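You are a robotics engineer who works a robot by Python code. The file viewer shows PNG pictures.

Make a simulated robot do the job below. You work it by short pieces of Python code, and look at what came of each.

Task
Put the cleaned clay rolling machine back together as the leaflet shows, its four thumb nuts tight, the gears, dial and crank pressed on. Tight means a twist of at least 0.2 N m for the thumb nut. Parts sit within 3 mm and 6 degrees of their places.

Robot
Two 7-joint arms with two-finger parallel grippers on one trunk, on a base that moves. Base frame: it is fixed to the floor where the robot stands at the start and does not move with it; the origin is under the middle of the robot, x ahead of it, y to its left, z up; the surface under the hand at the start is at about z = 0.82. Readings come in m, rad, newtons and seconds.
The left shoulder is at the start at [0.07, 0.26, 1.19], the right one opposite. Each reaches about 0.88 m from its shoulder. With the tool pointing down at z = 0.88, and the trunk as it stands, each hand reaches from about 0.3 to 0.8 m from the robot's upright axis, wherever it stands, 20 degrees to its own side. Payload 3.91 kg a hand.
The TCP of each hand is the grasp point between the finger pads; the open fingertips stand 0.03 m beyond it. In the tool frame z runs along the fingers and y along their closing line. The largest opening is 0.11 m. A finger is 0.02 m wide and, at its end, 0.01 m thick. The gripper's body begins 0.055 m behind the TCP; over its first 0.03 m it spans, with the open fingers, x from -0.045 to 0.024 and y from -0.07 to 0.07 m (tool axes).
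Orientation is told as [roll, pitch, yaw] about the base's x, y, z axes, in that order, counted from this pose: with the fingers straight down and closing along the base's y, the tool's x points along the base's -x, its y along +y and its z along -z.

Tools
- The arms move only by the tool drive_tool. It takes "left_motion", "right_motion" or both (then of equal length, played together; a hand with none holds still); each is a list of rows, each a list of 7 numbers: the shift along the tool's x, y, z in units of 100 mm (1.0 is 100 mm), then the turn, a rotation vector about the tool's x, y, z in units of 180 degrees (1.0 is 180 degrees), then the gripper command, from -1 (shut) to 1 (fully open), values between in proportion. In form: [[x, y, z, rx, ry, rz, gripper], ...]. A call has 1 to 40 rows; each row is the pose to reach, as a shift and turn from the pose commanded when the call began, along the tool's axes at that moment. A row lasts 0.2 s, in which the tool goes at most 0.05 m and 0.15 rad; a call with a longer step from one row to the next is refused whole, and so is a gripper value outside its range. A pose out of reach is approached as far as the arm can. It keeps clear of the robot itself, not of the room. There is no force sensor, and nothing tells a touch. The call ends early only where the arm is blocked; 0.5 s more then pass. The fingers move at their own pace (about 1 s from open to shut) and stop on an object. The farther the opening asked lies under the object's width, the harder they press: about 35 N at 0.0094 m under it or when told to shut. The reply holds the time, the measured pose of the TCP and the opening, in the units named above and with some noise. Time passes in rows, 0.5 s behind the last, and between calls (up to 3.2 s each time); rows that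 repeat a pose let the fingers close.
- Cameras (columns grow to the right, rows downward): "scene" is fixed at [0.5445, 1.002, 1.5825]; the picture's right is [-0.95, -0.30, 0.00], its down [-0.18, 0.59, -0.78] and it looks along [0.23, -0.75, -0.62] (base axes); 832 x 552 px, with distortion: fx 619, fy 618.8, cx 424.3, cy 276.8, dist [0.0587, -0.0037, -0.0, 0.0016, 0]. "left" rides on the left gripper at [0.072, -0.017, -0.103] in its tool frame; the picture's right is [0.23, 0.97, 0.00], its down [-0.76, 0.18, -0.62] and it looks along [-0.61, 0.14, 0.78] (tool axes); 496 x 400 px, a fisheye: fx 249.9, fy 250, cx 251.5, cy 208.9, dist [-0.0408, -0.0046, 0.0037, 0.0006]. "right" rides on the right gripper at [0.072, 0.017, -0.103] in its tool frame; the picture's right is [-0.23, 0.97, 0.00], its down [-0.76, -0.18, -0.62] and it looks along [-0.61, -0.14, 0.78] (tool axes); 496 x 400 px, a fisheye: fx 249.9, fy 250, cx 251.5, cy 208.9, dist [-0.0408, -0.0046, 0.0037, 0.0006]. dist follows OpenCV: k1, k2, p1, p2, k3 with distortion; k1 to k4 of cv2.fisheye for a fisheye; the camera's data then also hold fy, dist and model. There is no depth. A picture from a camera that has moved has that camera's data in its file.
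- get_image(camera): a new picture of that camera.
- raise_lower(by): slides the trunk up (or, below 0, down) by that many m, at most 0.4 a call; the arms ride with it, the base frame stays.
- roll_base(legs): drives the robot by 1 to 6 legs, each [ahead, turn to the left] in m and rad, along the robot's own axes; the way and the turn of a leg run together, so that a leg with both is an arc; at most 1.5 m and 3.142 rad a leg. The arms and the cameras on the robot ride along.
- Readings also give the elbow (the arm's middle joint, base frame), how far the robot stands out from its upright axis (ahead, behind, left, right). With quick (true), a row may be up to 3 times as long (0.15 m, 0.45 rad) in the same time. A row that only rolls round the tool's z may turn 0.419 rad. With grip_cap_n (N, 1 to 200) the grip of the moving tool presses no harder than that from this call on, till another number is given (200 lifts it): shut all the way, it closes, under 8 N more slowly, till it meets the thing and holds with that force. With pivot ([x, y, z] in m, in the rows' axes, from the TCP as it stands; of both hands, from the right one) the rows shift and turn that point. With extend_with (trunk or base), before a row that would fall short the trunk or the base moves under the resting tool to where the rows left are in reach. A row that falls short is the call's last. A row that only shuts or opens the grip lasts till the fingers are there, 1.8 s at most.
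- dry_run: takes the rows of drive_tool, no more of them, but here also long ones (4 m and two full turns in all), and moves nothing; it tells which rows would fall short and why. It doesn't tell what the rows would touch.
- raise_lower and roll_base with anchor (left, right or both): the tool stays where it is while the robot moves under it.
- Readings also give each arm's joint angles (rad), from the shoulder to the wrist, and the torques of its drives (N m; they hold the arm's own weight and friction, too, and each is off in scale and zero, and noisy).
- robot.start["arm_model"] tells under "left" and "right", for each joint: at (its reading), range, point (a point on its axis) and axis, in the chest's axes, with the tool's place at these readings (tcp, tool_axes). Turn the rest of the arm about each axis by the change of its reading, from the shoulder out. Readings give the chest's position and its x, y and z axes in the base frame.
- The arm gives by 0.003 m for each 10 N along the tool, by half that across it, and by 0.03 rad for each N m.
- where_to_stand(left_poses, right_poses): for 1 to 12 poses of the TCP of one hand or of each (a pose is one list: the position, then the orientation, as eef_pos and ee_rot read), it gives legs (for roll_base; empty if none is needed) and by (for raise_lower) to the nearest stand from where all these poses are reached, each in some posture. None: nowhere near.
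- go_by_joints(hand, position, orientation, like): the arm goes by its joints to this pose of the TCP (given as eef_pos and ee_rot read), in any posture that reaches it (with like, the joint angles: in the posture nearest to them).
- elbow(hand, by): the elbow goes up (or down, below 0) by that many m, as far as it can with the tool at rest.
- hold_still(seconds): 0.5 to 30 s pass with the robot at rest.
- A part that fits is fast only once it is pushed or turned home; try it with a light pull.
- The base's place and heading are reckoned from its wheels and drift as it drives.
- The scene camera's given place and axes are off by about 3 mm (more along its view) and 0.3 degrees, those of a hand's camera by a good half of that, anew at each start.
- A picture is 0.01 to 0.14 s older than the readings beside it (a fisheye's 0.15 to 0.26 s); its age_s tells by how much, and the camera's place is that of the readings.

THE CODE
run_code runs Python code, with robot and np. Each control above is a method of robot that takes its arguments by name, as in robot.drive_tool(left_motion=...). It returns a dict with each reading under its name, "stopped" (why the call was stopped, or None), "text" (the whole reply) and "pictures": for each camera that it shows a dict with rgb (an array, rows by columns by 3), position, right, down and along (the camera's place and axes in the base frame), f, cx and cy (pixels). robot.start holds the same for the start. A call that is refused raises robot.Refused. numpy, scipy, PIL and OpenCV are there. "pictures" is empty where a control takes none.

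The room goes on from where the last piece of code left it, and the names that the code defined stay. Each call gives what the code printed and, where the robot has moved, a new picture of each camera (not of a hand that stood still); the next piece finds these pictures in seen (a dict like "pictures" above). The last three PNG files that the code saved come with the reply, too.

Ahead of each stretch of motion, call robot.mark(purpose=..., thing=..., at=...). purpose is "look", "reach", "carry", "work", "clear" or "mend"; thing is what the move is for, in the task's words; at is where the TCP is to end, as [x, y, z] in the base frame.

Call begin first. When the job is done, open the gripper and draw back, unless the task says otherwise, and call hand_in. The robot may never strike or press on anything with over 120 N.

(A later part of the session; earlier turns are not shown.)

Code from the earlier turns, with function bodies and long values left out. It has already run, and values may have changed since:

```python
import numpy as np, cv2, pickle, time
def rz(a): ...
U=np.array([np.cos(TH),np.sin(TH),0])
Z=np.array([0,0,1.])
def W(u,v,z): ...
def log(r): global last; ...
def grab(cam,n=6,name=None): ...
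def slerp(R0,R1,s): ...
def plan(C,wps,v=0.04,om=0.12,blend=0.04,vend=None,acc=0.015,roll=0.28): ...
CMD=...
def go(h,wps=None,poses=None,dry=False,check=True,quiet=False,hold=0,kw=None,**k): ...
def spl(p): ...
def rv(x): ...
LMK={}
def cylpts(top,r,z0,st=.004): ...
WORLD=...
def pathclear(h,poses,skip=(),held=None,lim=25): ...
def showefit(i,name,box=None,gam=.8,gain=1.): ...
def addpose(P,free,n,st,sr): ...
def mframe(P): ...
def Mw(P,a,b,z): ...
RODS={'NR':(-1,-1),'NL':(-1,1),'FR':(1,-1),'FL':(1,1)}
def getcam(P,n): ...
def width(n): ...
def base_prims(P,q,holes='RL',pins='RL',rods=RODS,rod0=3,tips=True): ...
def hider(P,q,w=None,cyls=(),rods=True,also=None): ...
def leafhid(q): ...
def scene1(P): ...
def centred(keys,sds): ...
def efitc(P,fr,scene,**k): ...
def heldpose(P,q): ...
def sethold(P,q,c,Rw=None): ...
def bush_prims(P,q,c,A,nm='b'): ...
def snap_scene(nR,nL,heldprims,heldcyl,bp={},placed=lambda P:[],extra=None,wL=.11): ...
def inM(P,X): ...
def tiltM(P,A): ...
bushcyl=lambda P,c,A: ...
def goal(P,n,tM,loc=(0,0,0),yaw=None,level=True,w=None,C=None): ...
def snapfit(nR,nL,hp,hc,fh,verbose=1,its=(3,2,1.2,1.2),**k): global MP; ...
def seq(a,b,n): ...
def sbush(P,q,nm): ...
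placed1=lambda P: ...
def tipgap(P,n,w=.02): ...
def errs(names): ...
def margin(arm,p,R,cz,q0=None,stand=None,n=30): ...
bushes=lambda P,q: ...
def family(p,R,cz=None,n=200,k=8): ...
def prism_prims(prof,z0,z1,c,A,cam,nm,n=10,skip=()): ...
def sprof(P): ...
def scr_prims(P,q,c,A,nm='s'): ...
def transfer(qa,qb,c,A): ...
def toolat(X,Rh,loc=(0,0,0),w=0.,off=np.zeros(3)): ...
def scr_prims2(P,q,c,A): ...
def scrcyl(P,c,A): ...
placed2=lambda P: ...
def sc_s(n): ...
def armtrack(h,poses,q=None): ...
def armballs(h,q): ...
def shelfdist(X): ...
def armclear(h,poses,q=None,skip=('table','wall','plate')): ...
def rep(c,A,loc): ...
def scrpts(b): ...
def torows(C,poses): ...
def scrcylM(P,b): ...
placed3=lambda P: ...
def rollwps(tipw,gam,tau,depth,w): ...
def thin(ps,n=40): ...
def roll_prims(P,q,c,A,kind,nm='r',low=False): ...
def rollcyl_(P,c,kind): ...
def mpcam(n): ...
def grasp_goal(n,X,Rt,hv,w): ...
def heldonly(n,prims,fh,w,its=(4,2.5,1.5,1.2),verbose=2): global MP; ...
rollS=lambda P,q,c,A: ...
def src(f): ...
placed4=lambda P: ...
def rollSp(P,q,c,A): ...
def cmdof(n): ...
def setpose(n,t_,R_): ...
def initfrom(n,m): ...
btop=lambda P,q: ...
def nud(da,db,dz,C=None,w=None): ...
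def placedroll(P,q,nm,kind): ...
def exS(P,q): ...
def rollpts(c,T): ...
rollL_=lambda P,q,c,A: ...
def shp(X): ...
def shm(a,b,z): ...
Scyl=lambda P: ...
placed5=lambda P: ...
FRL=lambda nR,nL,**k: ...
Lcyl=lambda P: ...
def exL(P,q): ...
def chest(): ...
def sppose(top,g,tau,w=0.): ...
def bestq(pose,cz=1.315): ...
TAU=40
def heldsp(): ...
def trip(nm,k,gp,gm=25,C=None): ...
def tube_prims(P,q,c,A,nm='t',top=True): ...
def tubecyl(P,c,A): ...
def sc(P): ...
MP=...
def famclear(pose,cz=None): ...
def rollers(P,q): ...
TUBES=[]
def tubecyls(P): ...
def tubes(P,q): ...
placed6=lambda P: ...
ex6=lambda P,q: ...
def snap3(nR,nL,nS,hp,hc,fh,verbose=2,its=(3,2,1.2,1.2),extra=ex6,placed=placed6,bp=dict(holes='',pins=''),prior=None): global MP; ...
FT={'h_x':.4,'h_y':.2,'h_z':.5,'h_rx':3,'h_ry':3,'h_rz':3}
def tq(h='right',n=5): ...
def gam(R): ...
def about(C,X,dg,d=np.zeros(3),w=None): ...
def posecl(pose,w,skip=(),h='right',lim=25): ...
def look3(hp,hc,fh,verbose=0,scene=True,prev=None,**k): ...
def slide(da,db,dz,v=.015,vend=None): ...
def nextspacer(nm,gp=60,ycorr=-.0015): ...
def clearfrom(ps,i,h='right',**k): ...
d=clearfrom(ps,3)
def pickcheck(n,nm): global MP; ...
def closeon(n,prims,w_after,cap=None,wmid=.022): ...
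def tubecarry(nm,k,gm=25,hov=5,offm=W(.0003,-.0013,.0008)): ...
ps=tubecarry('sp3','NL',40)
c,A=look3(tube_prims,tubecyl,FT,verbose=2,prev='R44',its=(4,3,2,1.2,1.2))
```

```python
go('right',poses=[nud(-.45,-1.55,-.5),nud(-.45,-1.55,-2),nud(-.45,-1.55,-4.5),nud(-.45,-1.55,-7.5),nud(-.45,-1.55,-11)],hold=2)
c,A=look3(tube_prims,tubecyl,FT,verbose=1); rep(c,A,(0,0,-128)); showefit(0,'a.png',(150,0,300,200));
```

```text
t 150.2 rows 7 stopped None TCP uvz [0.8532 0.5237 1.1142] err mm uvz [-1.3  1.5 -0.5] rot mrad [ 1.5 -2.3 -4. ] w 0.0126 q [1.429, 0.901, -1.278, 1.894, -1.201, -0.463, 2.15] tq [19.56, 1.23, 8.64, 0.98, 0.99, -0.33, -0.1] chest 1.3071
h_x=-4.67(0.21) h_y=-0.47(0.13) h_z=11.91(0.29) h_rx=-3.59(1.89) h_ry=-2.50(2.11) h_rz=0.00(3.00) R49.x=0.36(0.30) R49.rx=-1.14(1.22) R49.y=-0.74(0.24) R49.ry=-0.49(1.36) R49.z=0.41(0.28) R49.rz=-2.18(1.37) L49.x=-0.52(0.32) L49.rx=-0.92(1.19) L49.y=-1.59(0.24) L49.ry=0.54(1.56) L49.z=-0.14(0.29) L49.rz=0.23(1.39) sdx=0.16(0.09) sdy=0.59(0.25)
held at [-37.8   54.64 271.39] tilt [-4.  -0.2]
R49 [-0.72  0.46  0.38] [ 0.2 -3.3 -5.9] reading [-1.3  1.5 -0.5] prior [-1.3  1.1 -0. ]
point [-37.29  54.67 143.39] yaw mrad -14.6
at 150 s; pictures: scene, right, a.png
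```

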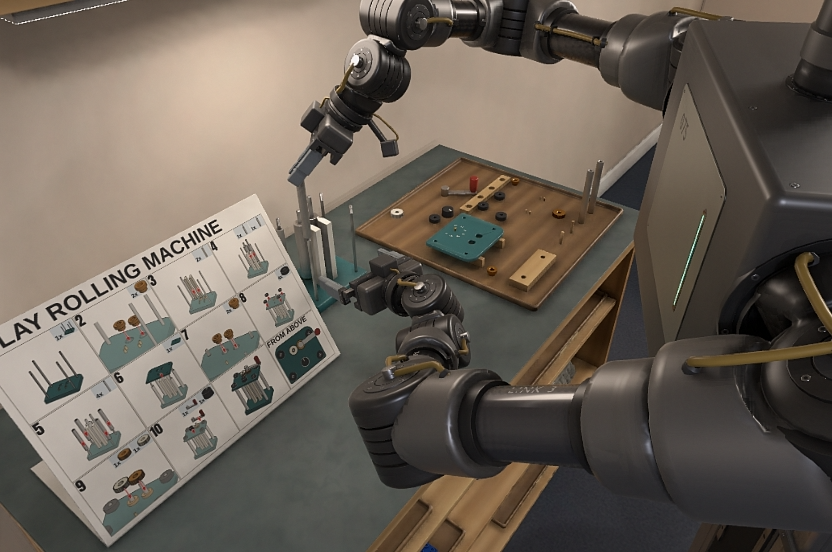

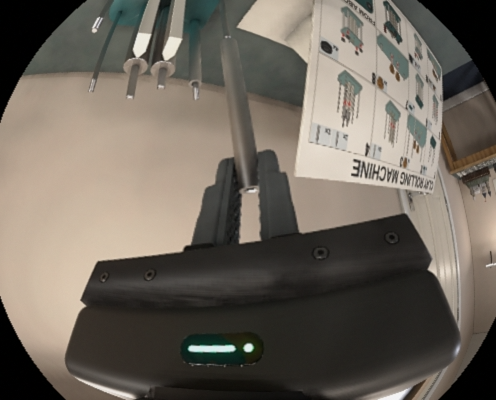

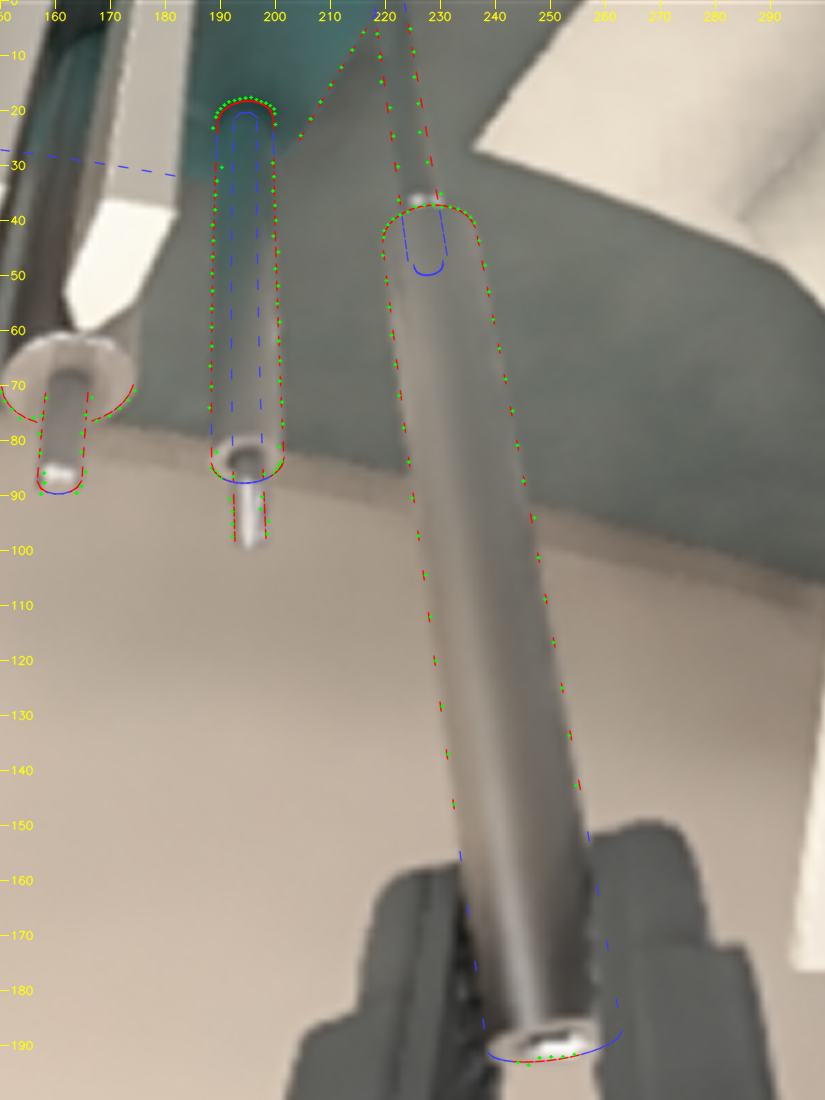

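```python
C=CMD['right']
ps=plan(C,[nud(.6,-.8,-25),nud(.5,-1.0,-141.8)],v=.017,acc=.008,blend=.005,slow=(.006,.004)); print(posecl(ps[-1],.022),armclear('right',ps))
go('right',poses=ps,hold=2)
c,A=look3(tube_prims,tubecyl,FT,verbose=1,its=(4,3,2,1.2,1.2)); rep(c,A,(0,0,-128)); showefit(0,'a.png',(40,0,320,240));
```

```text
{'NR': (22.8, 'body'), 'NL': (6.7, 'finger'), 'scrL': (11.3, 'finger')} {'qend': [1.13, 0.9, -1.36, 1.77, -0.78, -0.59, 1.83], 'ikerr': np.float64(0.0001)}
t 153.1 rows 14 stopped None TCP uvz [0.8548 0.5232 0.9728] err mm uvz [-0.2  1.9 -0.1] rot mrad [ 2.1 -1.8 -3.4] w 0.0126 q [1.115, 0.897, -1.347, 1.773, -0.773, -0.593, 1.82] tq [19.34, 5.45, 8.49, 2.05, 0.69, -0.39, -0.03] chest 1.3105
h_x=-4.60(0.23) h_y=-0.45(0.13) h_z=11.98(0.34) h_rx=-3.54(1.91) h_ry=-1.66(2.33) h_rz=0.00(3.00) R50.x=-0.34(0.16) R50.rx=0.14(0.85) R50.y=-1.57(0.11) R50.ry=0.54(1.20) R50.z=0.39(0.14) R50.rz=-1.92(1.17) L50.x=-0.59(0.43) L50.rx=-0.55(1.34) L50.y=-1.41(0.33) L50.ry=0.47(1.58) L50.z=0.04(0.31) L50.rz=-0.91(1.53) sdx=0.23(0.11) sdy=0.68(0.43)
held at [-37.11  53.64 129.95] tilt [-1.8 -1.5]
R50 [-0.48  0.43  0.84] [ 1.4 -2.  -4.8] reading [-0.2  1.9 -0.1] prior [-0.7  2.   0.5]
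point [-36.88  53.83   1.95] yaw mrad -13.4
at 153 s; pictures: scene, right, a.png
```

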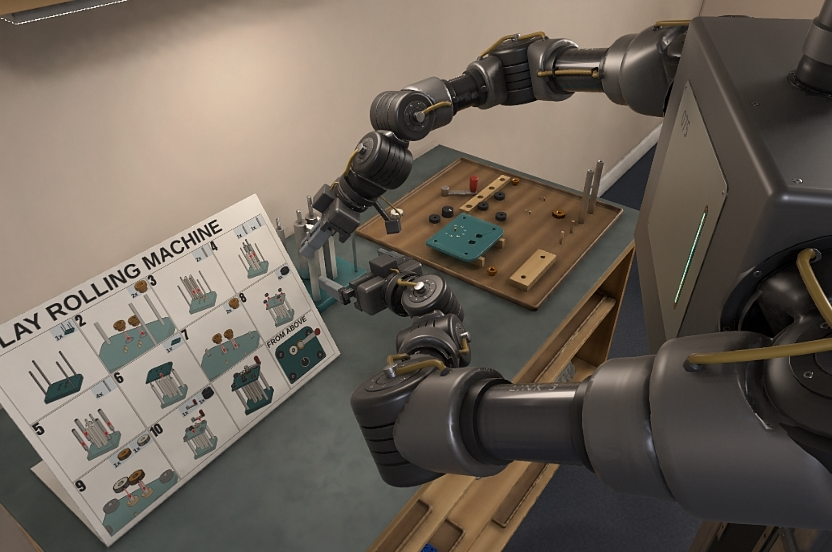

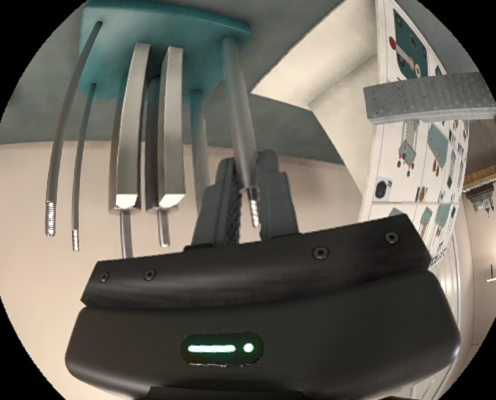

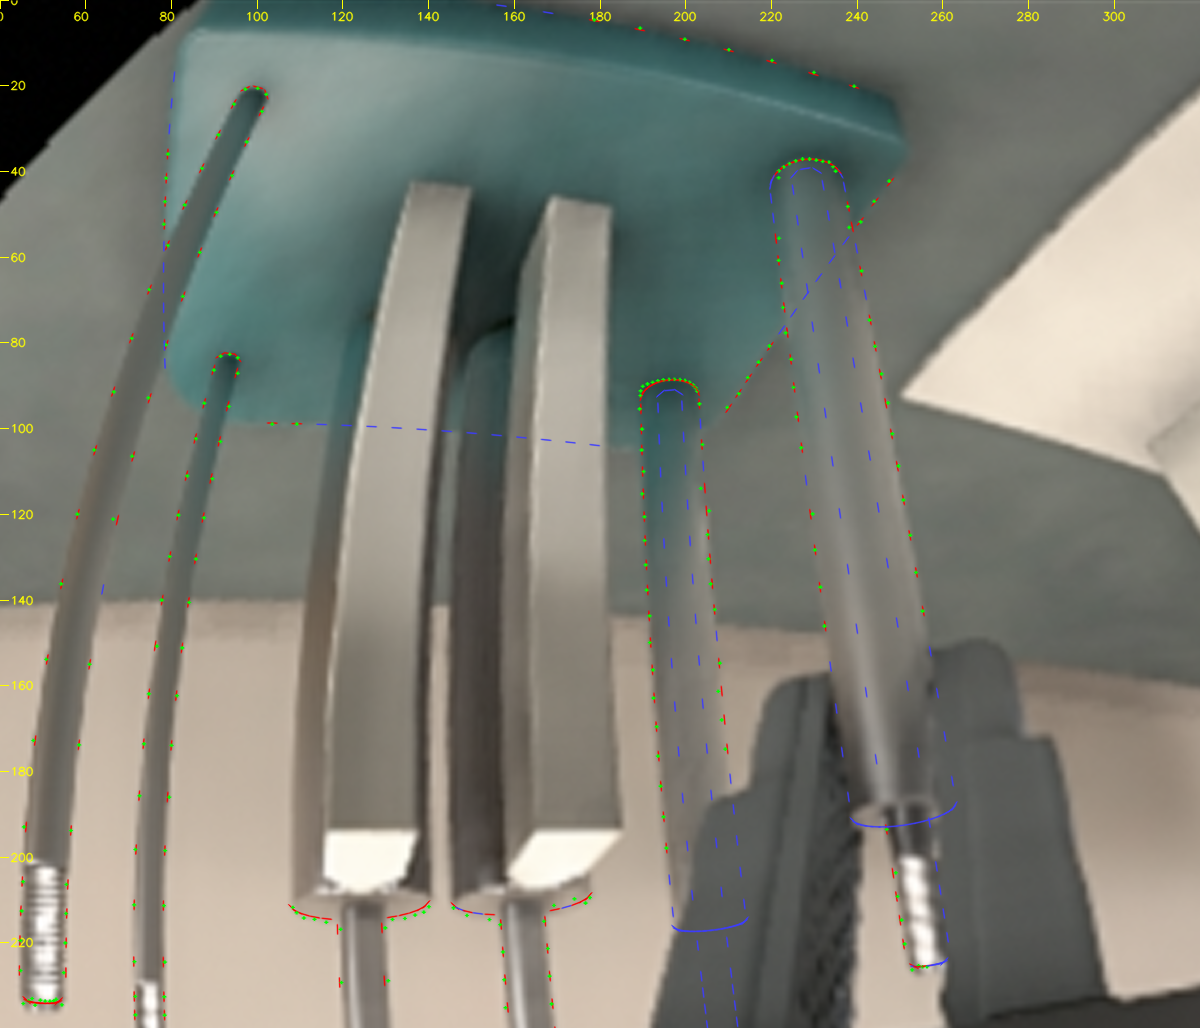

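```python
go('right',poses=[nud(0,.5,-1.7),nud(0,.5,-1.7)])
robot.mark(purpose='clear',thing='spacer tube',at=[float(x) for x in CMD['right'][0]+Z*.08])
go('right',poses=[nud(0,0,0,w=.021)])
TUBES.append('NL'); WORLD['TNL']=cylpts(Mw(MP,-37,54,128),.007,.838)
ps=nextspacer('sp2',ycorr=-.001); d=clearfrom(ps,3); print(d); assert all(v[0]>5 for v in d.values())
robot.mark(purpose='reach',thing='spacer tube',at=[float(x) for x in ps[-1][0]])
go('right',poses=ps,hold=2);
grab('right',4,'P2'); pickcheck('P2','sp2'); showefit(0,'a.png',(140,0,340,220));
```

```text
t 153.6 rows 2 stopped None TCP uvz [0.8543 0.5223 0.972 ] err mm uvz [-0.7  0.5  0.8] rot mrad [ 2.1 -1.8 -5.4] w 0.0126 q [1.114, 0.895, -1.347, 1.77, -0.771, -0.595, 1.819] tq [19.09, 4.31, 8.53, 1.87, 0.96, -0.31, -0.1] chest 1.3105
t 154.2 rows 1 stopped None TCP uvz [0.8542 0.5227 0.9716] err mm uvz [-0.8  0.9  0.4] rot mrad [ 2.1 -1.8 -5.4] w 0.0205 q [1.114, 0.894, -1.347, 1.77, -0.771, -0.597, 1.82] tq [19.43, 3.2, 8.71, 2.93, 0.97, -0.09, -0.04] chest 1.3105
21 {'NR': (23.6, 'body', 0), 'NL': (6.5, 'finger', 0), 'scrL': (12.4, 'finger', 0), 'TNL': (3.4, 'finger', 0), 'sp2': (7.7, 'finger', 19), 'sp1': (14.4, 'finger', 20)} {'qend': [1.08, 2.03, -2.18, 1.56, -0.02, 0.77, 0.8], 'ikerr': np.float64(0.0001)}
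{'sp2': (7.7, 'finger', 15), 'sp1': (14.4, 'finger', 16)}
t 159.3 rows 23 stopped None TCP uvz [ 0.5794 -0.0264  0.9593] err mm uvz [-1.9  0.7  0.2] rot mrad [ 3.7 -1.3 -0.2] w 0.0297 q [1.112, 2.051, -2.155, 1.573, -0.101, 0.777, 0.764] tq [-4.12, 8.83, 5.02, -1.28, 0.54, 0.58, -0.07] chest 1.3052
h_x=-5.55(0.35) h_y=-1.73(0.13) h_z=12.63(0.49) h_rx=-0.51(2.27) h_ry=1.67(3.04) h_rz=0.00(4.00)
   tbody:40/0.03/0.09 ttop:16/-0.00/0.11 tbot:15/-0.10/0.11
[ 0.5869 -0.017   0.9532] [1.41  1.036]
at 159 s; pictures: scene, right, a.png
```

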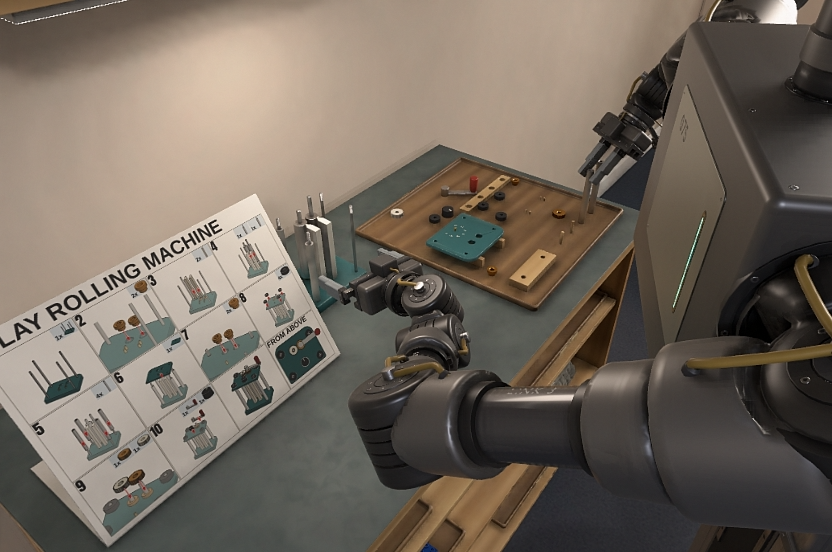

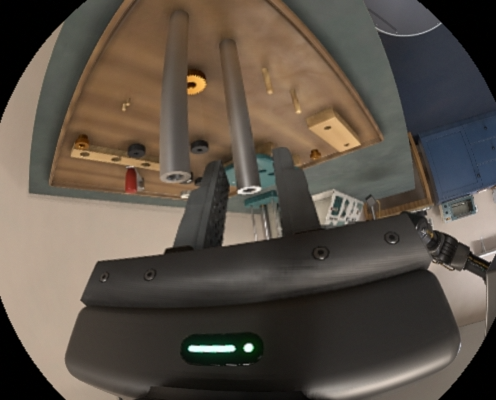

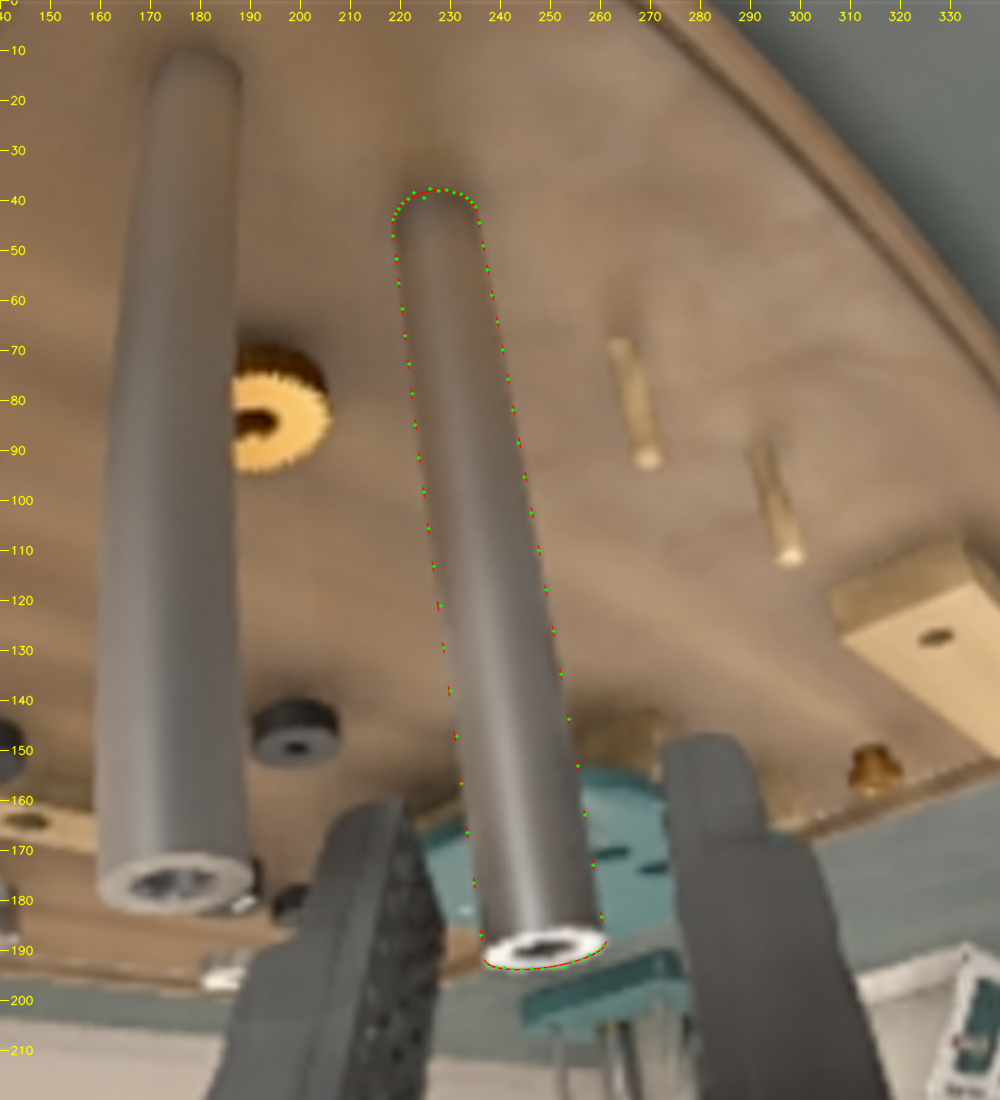

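```python
closeon('P2',tube_prims,.013)
ps=tubecarry('sp2','FR',25,offm=W(.0002,-.0007,.0006)); famclear(ps[-1]); famclear(ps[-4])
```

```text
t 160.8 rows 3 stopped None TCP uvz [ 0.5814 -0.0261  0.9587] err mm uvz [-0.8  1.6 -0.4] rot mrad [ 4.8  2.5 -1. ] w 0.0127 q [1.112, 2.049, -2.154, 1.571, -0.103, 0.778, 0.766] tq [-4.13, 8.44, 5.2, -1.04, 0.56, 0.66, -0.05] chest 1.3052
h_x=-5.73(0.33) h_y=-0.51(0.20) h_z=12.54(0.44) h_rx=0.65(2.74) h_ry=3.51(3.23) h_rz=-0.00(5.00)
   tbody:31/0.04/0.13 ttop:8/-0.02/0.17 tbot:13/-0.03/0.12
[ 0.5869 -0.0169  0.9534] [3.5243 0.5545]
19 {'table': (5.2, 'held', 0), 'sp1': (17.9, 'finger', 0), 'FR': (2.3, 'held', 18)} {'shelf': (38.4, 1, 18), 'qend': [1.18, 0.96, -0.8, 1.7, -1.4, -0.56, 2.02], 'ikerr': np.float64(0.0001)}
[ 2.23  0.87 -2.57  1.8  -0.56 -0.23  2.4 ] 52 1 [0.781 0.337 1.337]
[ 2.1   0.96 -2.3   1.79 -0.72 -0.27  2.32] 50 1 [0.784 0.334 1.337]
[ 1.79  1.05 -1.79  1.76 -0.97 -0.35  2.21] 46 1 [0.788 0.33  1.337]
[ 1.51  1.05 -1.37  1.74 -1.15 -0.43  2.13] 43 1 [0.793 0.325 1.336]
[ 1.19  0.97 -0.83  1.7  -1.39 -0.55  2.03] 39 1 [0.801 0.319 1.333]
[ 1.14  0.95 -0.74  1.7  -1.44 -0.58  2.02] 39 1 [0.802 0.317 1.332]
[ 1.12  0.93 -0.69  1.69 -1.47 -0.6   2.01] 38 1 [0.803 0.317 1.332]
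[ 2.29  0.98 -2.54  1.89 -0.64 -0.25  2.35] 62 1 [0.761 0.308 1.348]
[ 2.23  1.02 -2.43  1.89 -0.71 -0.27  2.33] 62 1 [0.762 0.307 1.348]
[ 1.78  1.14 -1.71  1.86 -1.04 -0.35  2.21] 57 1 [0.768 0.302 1.348]
[ 1.43  1.13 -1.2   1.84 -1.24 -0.43  2.14] 53 1 [0.772 0.298 1.347]
[ 1.17  1.06 -0.79  1.81 -1.43 -0.51  2.09] 50 1 [0.777 0.294 1.346]
[ 1.14  1.04 -0.74  1.81 -1.46 -0.52  2.08] 49 1 [0.778 0.294 1.345]
[ 1.14  1.04 -0.73  1.81 -1.47 -0.52  2.08] 49 1 [0.778 0.293 1.345]
at 161 s; pictures: scene, right
```

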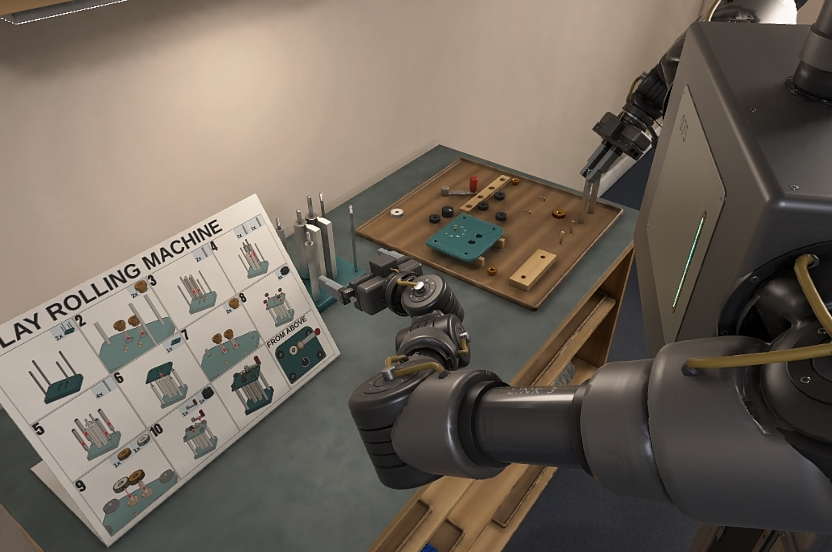

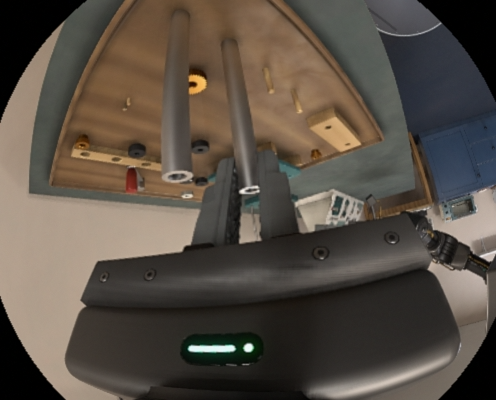

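```python
robot.mark(purpose='carry',thing='spacer tube',at=[float(x) for x in ps[-1][0]-Z*.1555])
go('right',poses=ps,hold=2);
c,A=look3(tube_prims,tubecyl,FT,verbose=2,prev='R48',its=(4,3,2,1.2,1.2)); rep(c,A,(0,0,-128))
showefit(0,'a.png',(160,0,380,200)); showefit(1,'b.png',(160,100,340,250)); showefit(2,'c.png',(265,120,375,260));
```

```text
t 165.2 rows 21 stopped None TCP uvz [0.9224 0.4159 1.1278] err mm uvz [-1.9  0.1  1.5] rot mrad [5.4 0.4 2.8] w 0.0127 q [1.354, 1.028, -1.105, 1.724, -1.262, -0.475, 2.084] tq [18.53, 2.67, 8.78, 1.7, 1.05, -0.13, -0.07] chest 1.304
h_x=-5.69(0.25) h_y=-0.49(0.14) h_z=12.81(0.37) h_rx=1.71(1.91) h_ry=3.45(2.24) h_rz=-0.00(3.00) R51.x=0.91(0.31) R51.rx=-0.66(1.47) R51.y=-0.73(0.26) R51.ry=-0.60(1.61) R51.z=-0.82(0.30) R51.rz=-1.00(1.60) L51.x=0.11(0.33) L51.rx=-0.28(1.16) L51.y=-1.25(0.21) L51.ry=0.49(1.51) L51.z=-0.12(0.26) L51.rz=-1.20(1.44) sdx=0.20(0.08) sdy=0.48(0.21)
   thrNL:6/0.18/0.21 rodFR:12/0.03/0.13 thrFR:6/0.15/0.45 rodFL:2/-0.26/0.35 thrFL:4/-0.42/0.42 tbody:32/0.21/0.21 ttop:4/1.03/1.03 tbot:10/-0.12/0.25 Sshaft:8/-0.13/0.18 Ssh:10/-0.37/0.37 Stip:7/-0.05/0.39 Lshaft:7/0.23/0.54 Lsh:9/-0.09/0.09 Ltip:6/0.11/0.19 TFLbody:14/-0.00/0.09 TFLtop:8/0.04/0.13
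   rodNR:25/-0.25/0.25 tipNR:3/-0.57/0.57 footNR:3/0.09/0.14 rodNL:2/-0.80/0.80 tipNL:1/1.23/1.23 rodFR:22/-0.18/0.18 tipFR:3/-0.27/0.27 footFR:3/-0.08/0.18 eN:14/-0.09/0.11 eR:10/0.28/0.28 tbody:24/-0.17/0.28 tbot:9/0.06/0.19 Sshaft:4/-0.06/0.14 Lshaft:5/-0.55/0.55 TNLbody:40/-0.30/0.32 TNLbot:9/-0.11/0.12 TNLtop:7/-0.19/0.22
   rodNR:24/0.13/0.18 rodNL:1/0.22/0.22 rodFR:8/0.09/0.10 rodFL:2/-0.12/0.12 tbody:32/0.12/0.14 tbot:15/-0.00/0.14 Sshaft:10/0.02/0.10 Lshaft:10/0.04/0.24 TFLbody:7/-0.06/0.46 TFLtop:5/1.03/1.03 TNLbody:19/0.02/0.30 TNLtop:8/-0.14/0.14
held at [ 36.4 -53.6 282.8] tilt [-1.  -5.5]
R51 [-0.51 -0.4   0.11] [ 4.5 -0.8  0.8] reading [-1.9  0.1  1.5] prior [-1.6 -0.   0.9]
point [ 36.54 -52.89 154.81] yaw mrad -269.7
at 165 s; pictures: scene, right, a.png, b.png, c.png
```

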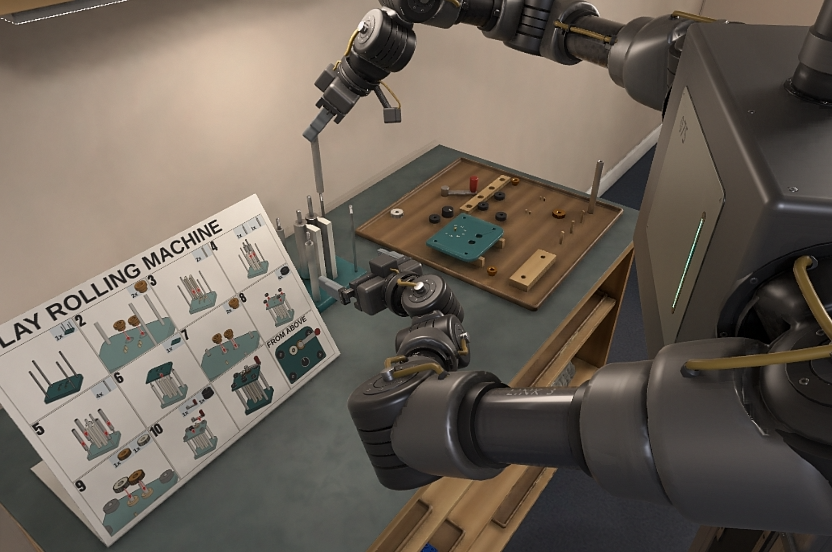

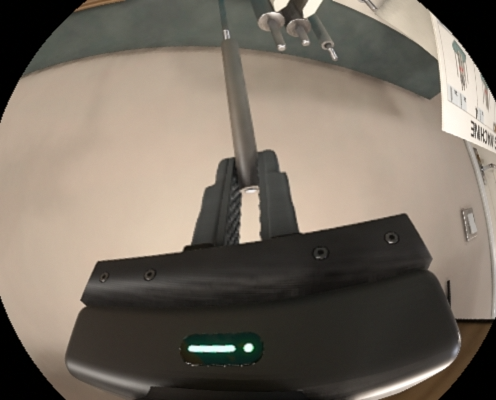

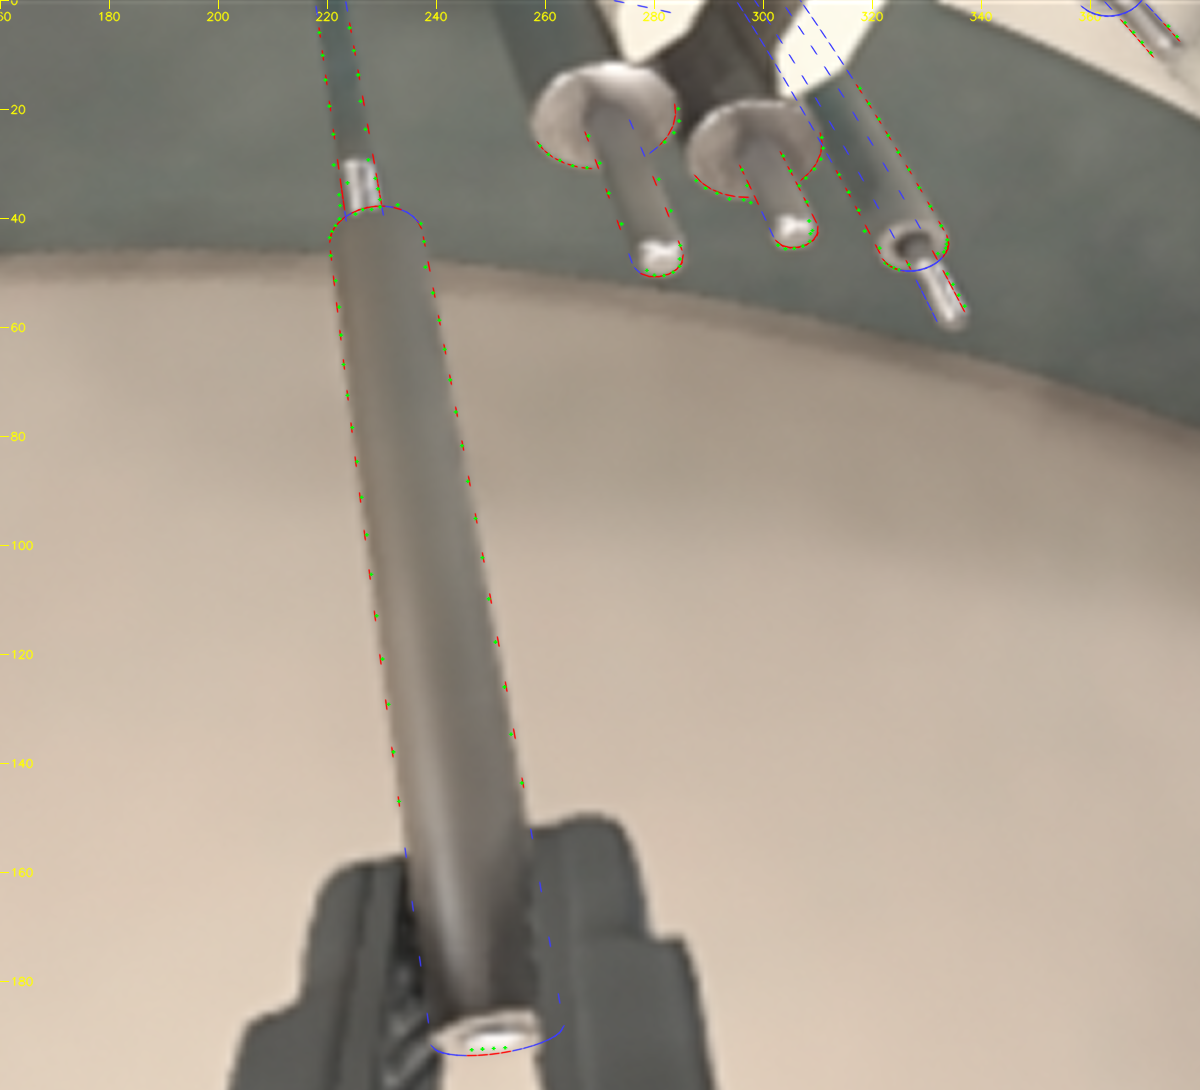

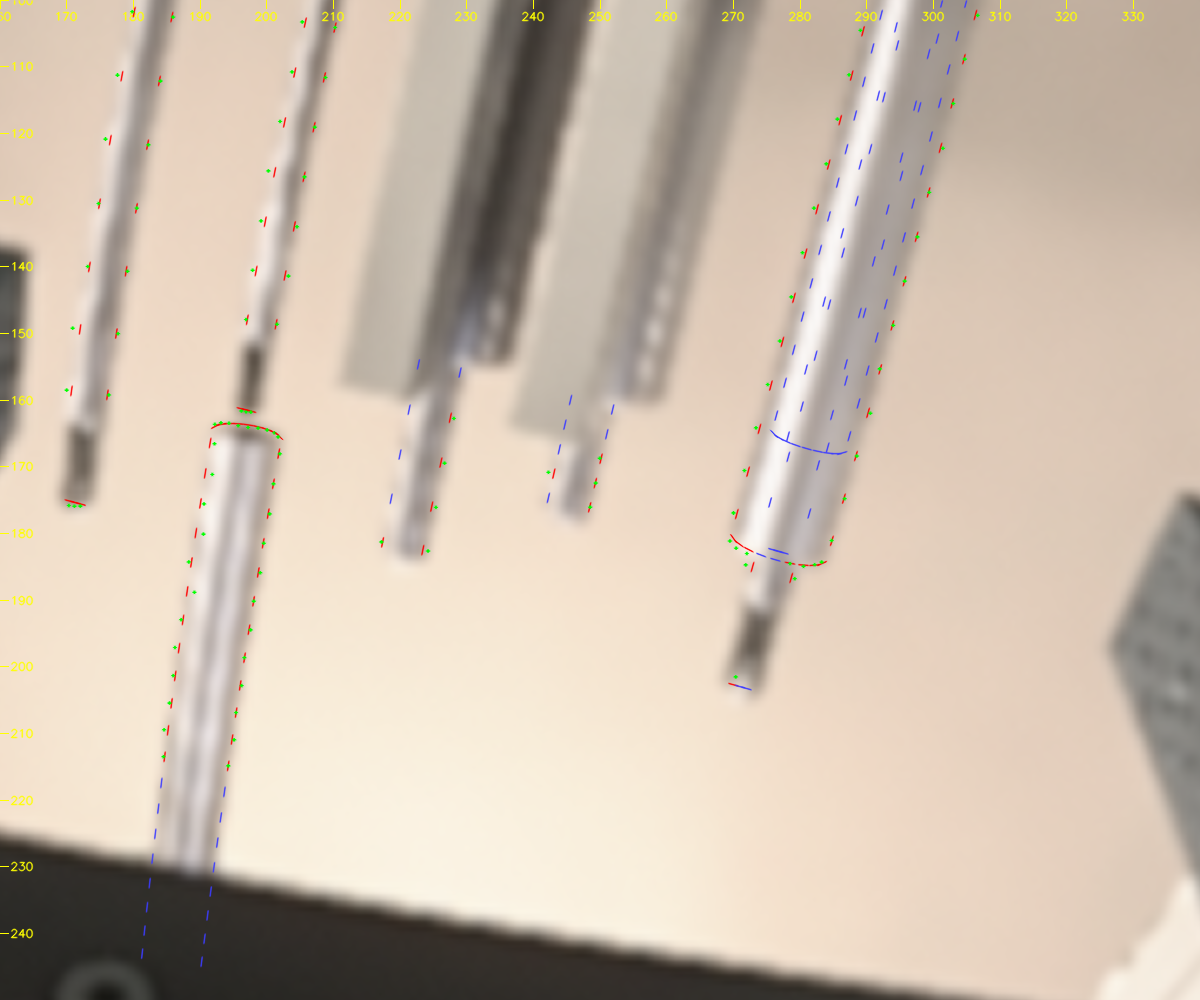

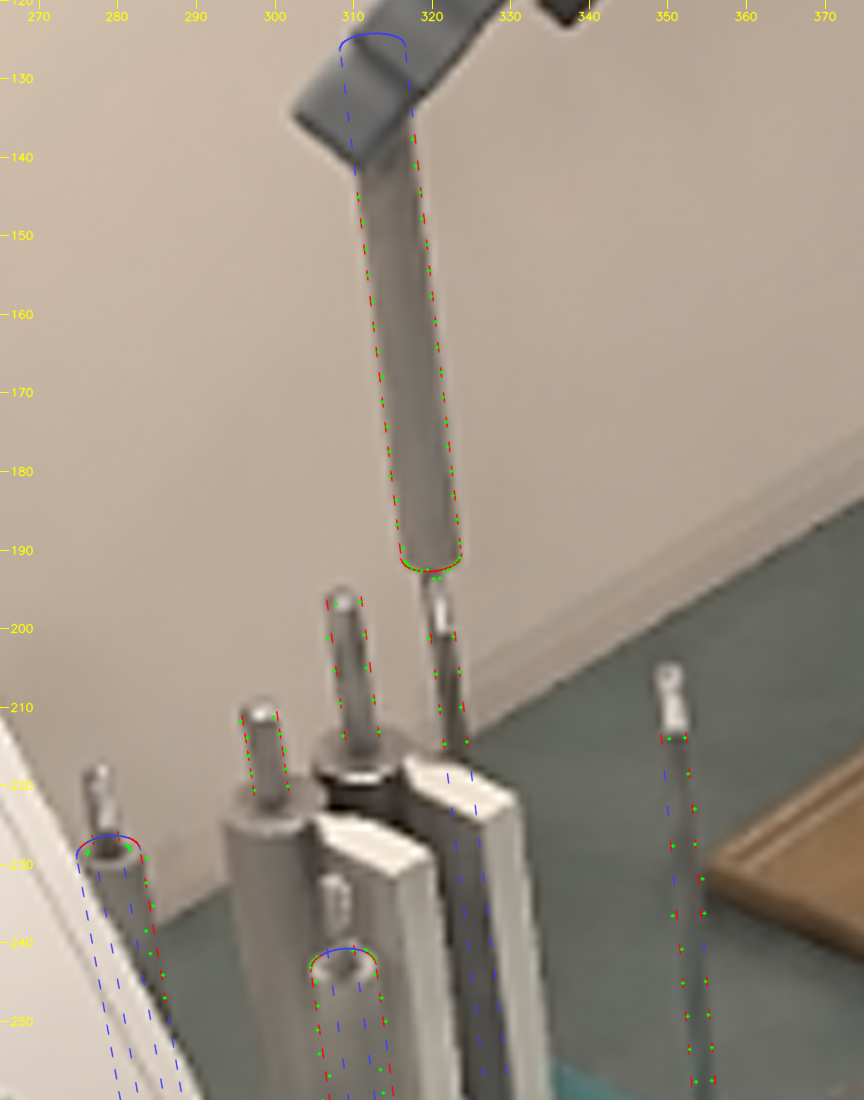

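```python
go('right',poses=[nud(.45,-1.3,-.5),nud(.45,-1.3,-2),nud(.45,-1.3,-4.5),nud(.45,-1.3,-7.5),nud(.45,-1.3,-11)],hold=2)
c,A=look3(tube_prims,tubecyl,FT,verbose=1); rep(c,A,(0,0,-128)); showefit(0,'a.png',(180,0,330,200));
```

```text
t 166.7 rows 7 stopped None TCP uvz [0.9238 0.414  1.1156] err mm uvz [-0.9 -0.4  0.3] rot mrad [5.4 0.4 2.8] w 0.0127 q [1.326, 1.035, -1.107, 1.721, -1.227, -0.482, 2.063] tq [18.6, 3.11, 9.0, 1.34, 1.06, -0.16, -0.13] chest 1.304
h_x=-5.41(0.21) h_y=-0.51(0.14) h_z=13.37(0.30) h_rx=2.02(1.89) h_ry=3.60(2.21) h_rz=-0.00(3.00) R52.x=0.66(0.29) R52.rx=-0.43(1.48) R52.y=-0.78(0.26) R52.ry=-0.13(1.63) R52.z=-0.18(0.27) R52.rz=-0.48(1.58) L52.x=-0.30(0.31) L52.rx=-0.44(1.15) L52.y=-0.90(0.21) L52.ry=0.14(1.53) L52.z=0.55(0.25) L52.rz=-0.48(1.38) sdx=0.18(0.08) sdy=0.36(0.19)
held at [ 37.19 -55.29 270.96] tilt [ 0.6 -6.1]
R52 [-0.31 -0.86 -0.12] [4.8 0.8 1.8] reading [-0.9 -0.4  0.3] prior [-1.2 -0.3  0.1]
point [ 37.11 -54.51 142.96] yaw mrad -268.6
at 167 s; pictures: scene, right, a.png
```

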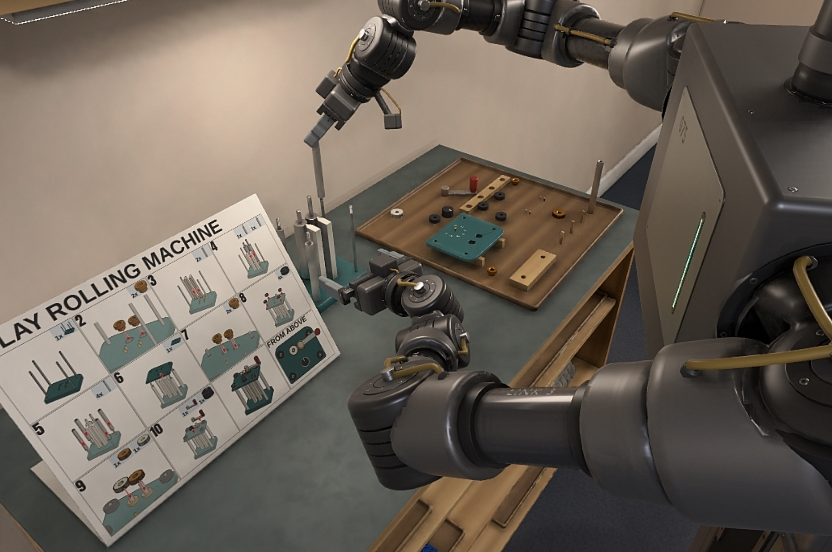

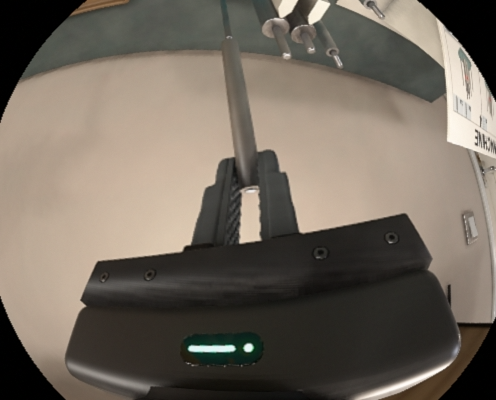

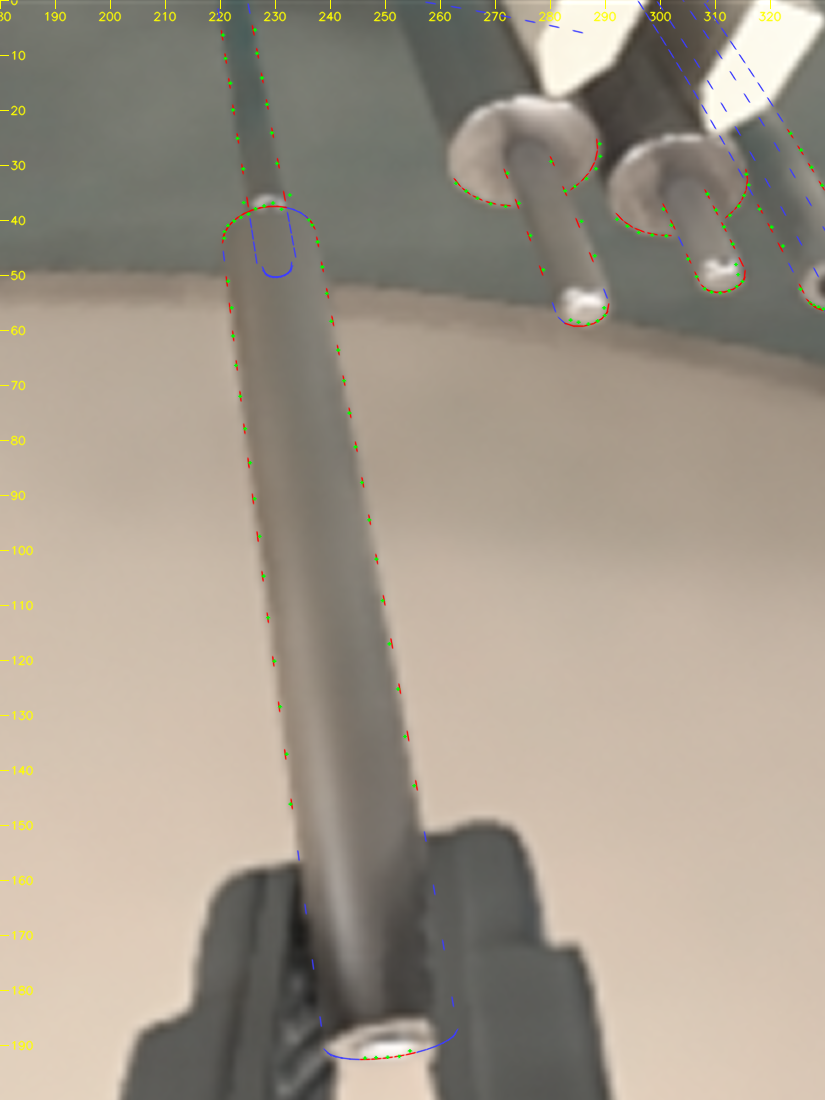

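```python
C=CMD['right']; dR=rv(U*-.004)
w1=nud(-.1,.9,-25); w2=nud(-.2,.8,-142.2)
ps=plan(C,[(w1[0],dR@w1[1],0.),(w2[0],dR@w2[1],0.)],v=.017,acc=.008,blend=.005,slow=(.006,.004)); print(posecl(ps[-1],.02),armclear('right',ps))
go('right',poses=ps,hold=2)
c,A=look3(tube_prims,tubecyl,FT,verbose=1,its=(4,3,2,1.2,1.2)); rep(c,A,(0,0,-128)); showefit(0,'a.png',(160,0,440,240));
```

```text
{'NR': (11.4, 'body'), 'FR': (6.6, 'finger'), 'scrR': (16.5, 'finger'), 'rL': (8.0, 'finger')} {'shelf': (50.2, 1, 0), 'qend': [1.04, 1.01, -1.2, 1.62, -0.79, -0.57, 1.82], 'ikerr': np.float64(0.0001)}
t 169.6 rows 14 stopped None TCP uvz [0.9241 0.4145 0.9731] err mm uvz [-0.4 -0.8 -0. ] rot mrad [ 1.6 -1.  -0.6] w 0.0127 q [1.037, 1.014, -1.196, 1.628, -0.789, -0.569, 1.819] tq [18.18, 6.5, 8.8, 2.38, 1.11, 0.06, -0.06] chest 1.3052
h_x=-5.47(0.29) h_y=-0.54(0.14) h_z=13.33(0.39) h_rx=2.09(2.15) h_ry=4.02(2.49) h_rz=-0.00(3.00) R53.x=0.07(0.19) R53.rx=-0.34(0.88) R53.y=-0.07(0.09) R53.ry=-0.49(1.19) R53.z=0.52(0.12) R53.rz=-1.82(0.87) L53.x=-0.51(0.32) L53.rx=-0.11(1.26) L53.y=-0.62(0.22) L53.ry=-0.03(1.61) L53.z=0.67(0.26) L53.rz=-0.79(1.55) sdx=0.14(0.10) sdy=0.31(0.30)
held at [ 36.56 -53.79 129.1 ] tilt [-0.8  1.2]
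R53 [-0.79 -0.05  0.17] [ 1.3 -0.9 -1.9] reading [-0.4 -0.8 -0. ] prior [-0.9 -0.  -0.3]
point [ 36.66 -53.95   1.1 ] yaw mrad -272.3
at 170 s; pictures: scene, right, a.png
```

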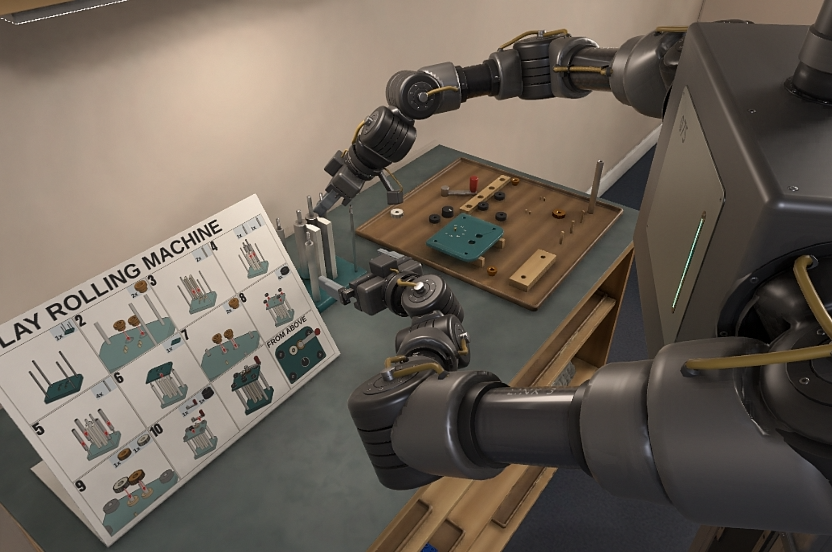

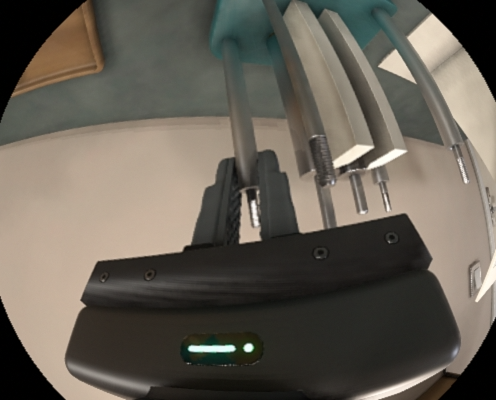

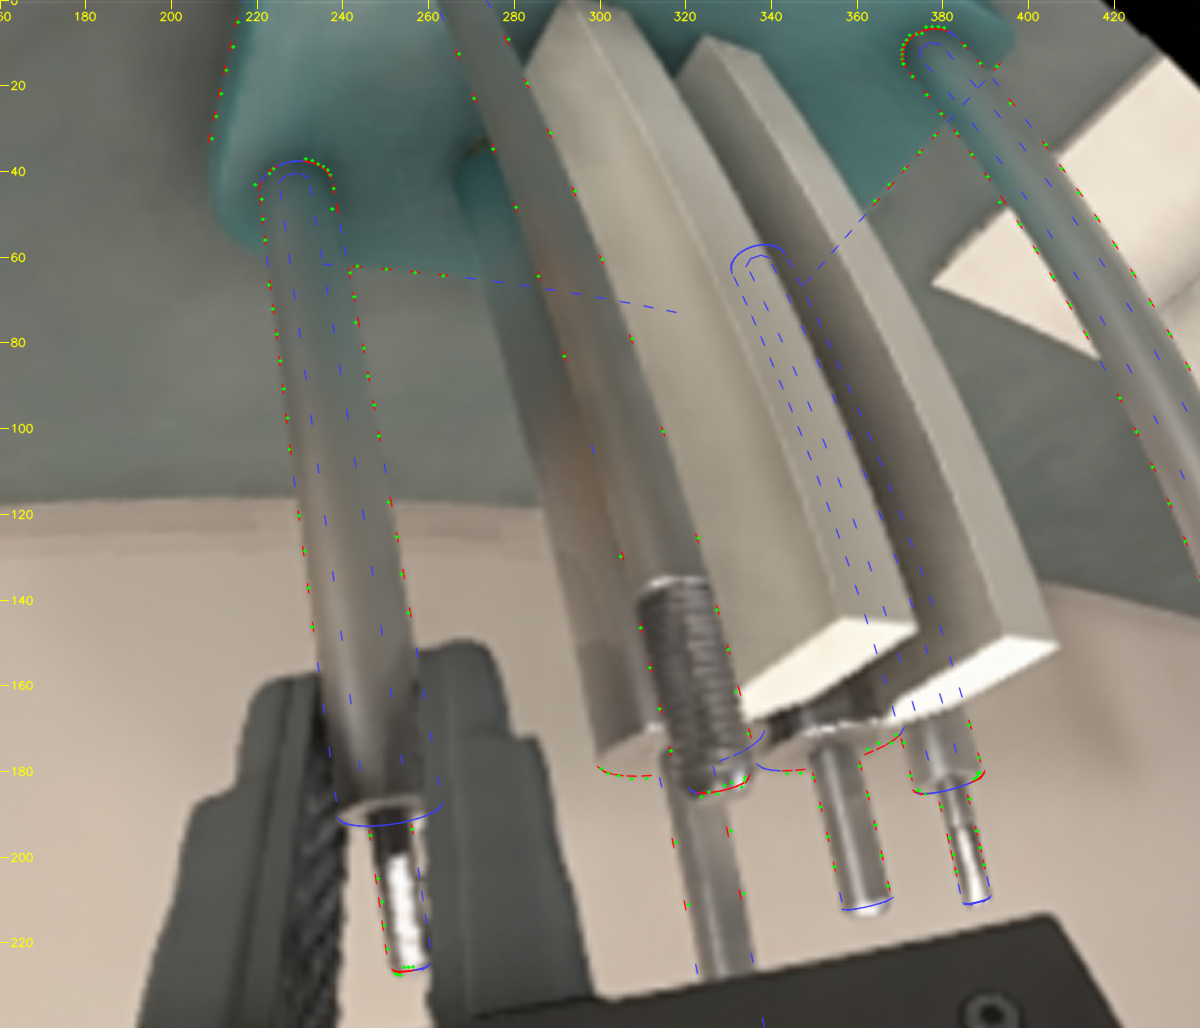

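```python
robot.mark(purpose='clear',thing='spacer tube',at=[float(x) for x in CMD['right'][0]+Z*.08])
go('right',poses=[nud(.2,0,-.9),nud(.2,0,-.9,w=.020)],hold=1)
TUBES.append('FR'); WORLD['TFR']=cylpts(Mw(MP,37,-54,128),.007,.838)
ps=nextspacer('sp1',ycorr=-.0016); d=clearfrom(ps,3); print(d); assert all(v[0]>5 for v in d.values())
robot.mark(purpose='reach',thing='spacer tube',at=[float(x) for x in ps[-1][0]])
go('right',poses=ps,hold=2);
grab('right',4,'P3'); pickcheck('P3','sp1'); showefit(0,'a.png',(140,0,340,220));
```

```text
t 170.9 rows 3 stopped None TCP uvz [0.926  0.4157 0.9721] err mm uvz [ 1.3  0.5 -0.1] rot mrad [ 3.  -0.4 -0.3] w 0.0196 q [1.037, 1.011, -1.194, 1.623, -0.787, -0.567, 1.817] tq [18.79, 5.58, 8.69, 2.28, 0.92, -0.1, -0.01] chest 1.3052
21 {'NR': (13.3, 'body', 0), 'FR': (6.5, 'finger', 0), 'scrR': (16.9, 'finger', 0), 'rL': (8.1, 'finger', 0), 'TFR': (2.6, 'finger', 0), 'sp1': (8.1, 'finger', 20)} {'qend': [1.08, 1.98, -2.26, 1.36, 0.11, 0.94, 0.87], 'ikerr': np.float64(0.0001)}
{'sp1': (8.1, 'finger', 16)}
t 175.6 rows 23 stopped None TCP uvz [ 0.5822 -0.0781  0.9595] err mm uvz [ 0.2 -0.7  0.8] rot mrad [ 4.9  0.7 -4.2] w 0.0298 q [1.103, 1.977, -2.269, 1.349, 0.084, 0.944, 0.857] tq [-4.4, 9.51, 4.02, -2.29, 0.51, 0.52, -0.03] chest 1.3069
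h_x=-4.83(0.35) h_y=0.82(0.13) h_z=12.31(0.50) h_rx=0.06(2.33) h_ry=2.58(3.04) h_rz=-0.00(4.00)
   tbody:39/-0.02/0.14 ttop:16/-0.01/0.10 tbot:15/-0.13/0.20
[ 0.5876 -0.0674  0.9529] [2.4488 0.8018]
at 176 s; pictures: scene, right, a.png
```

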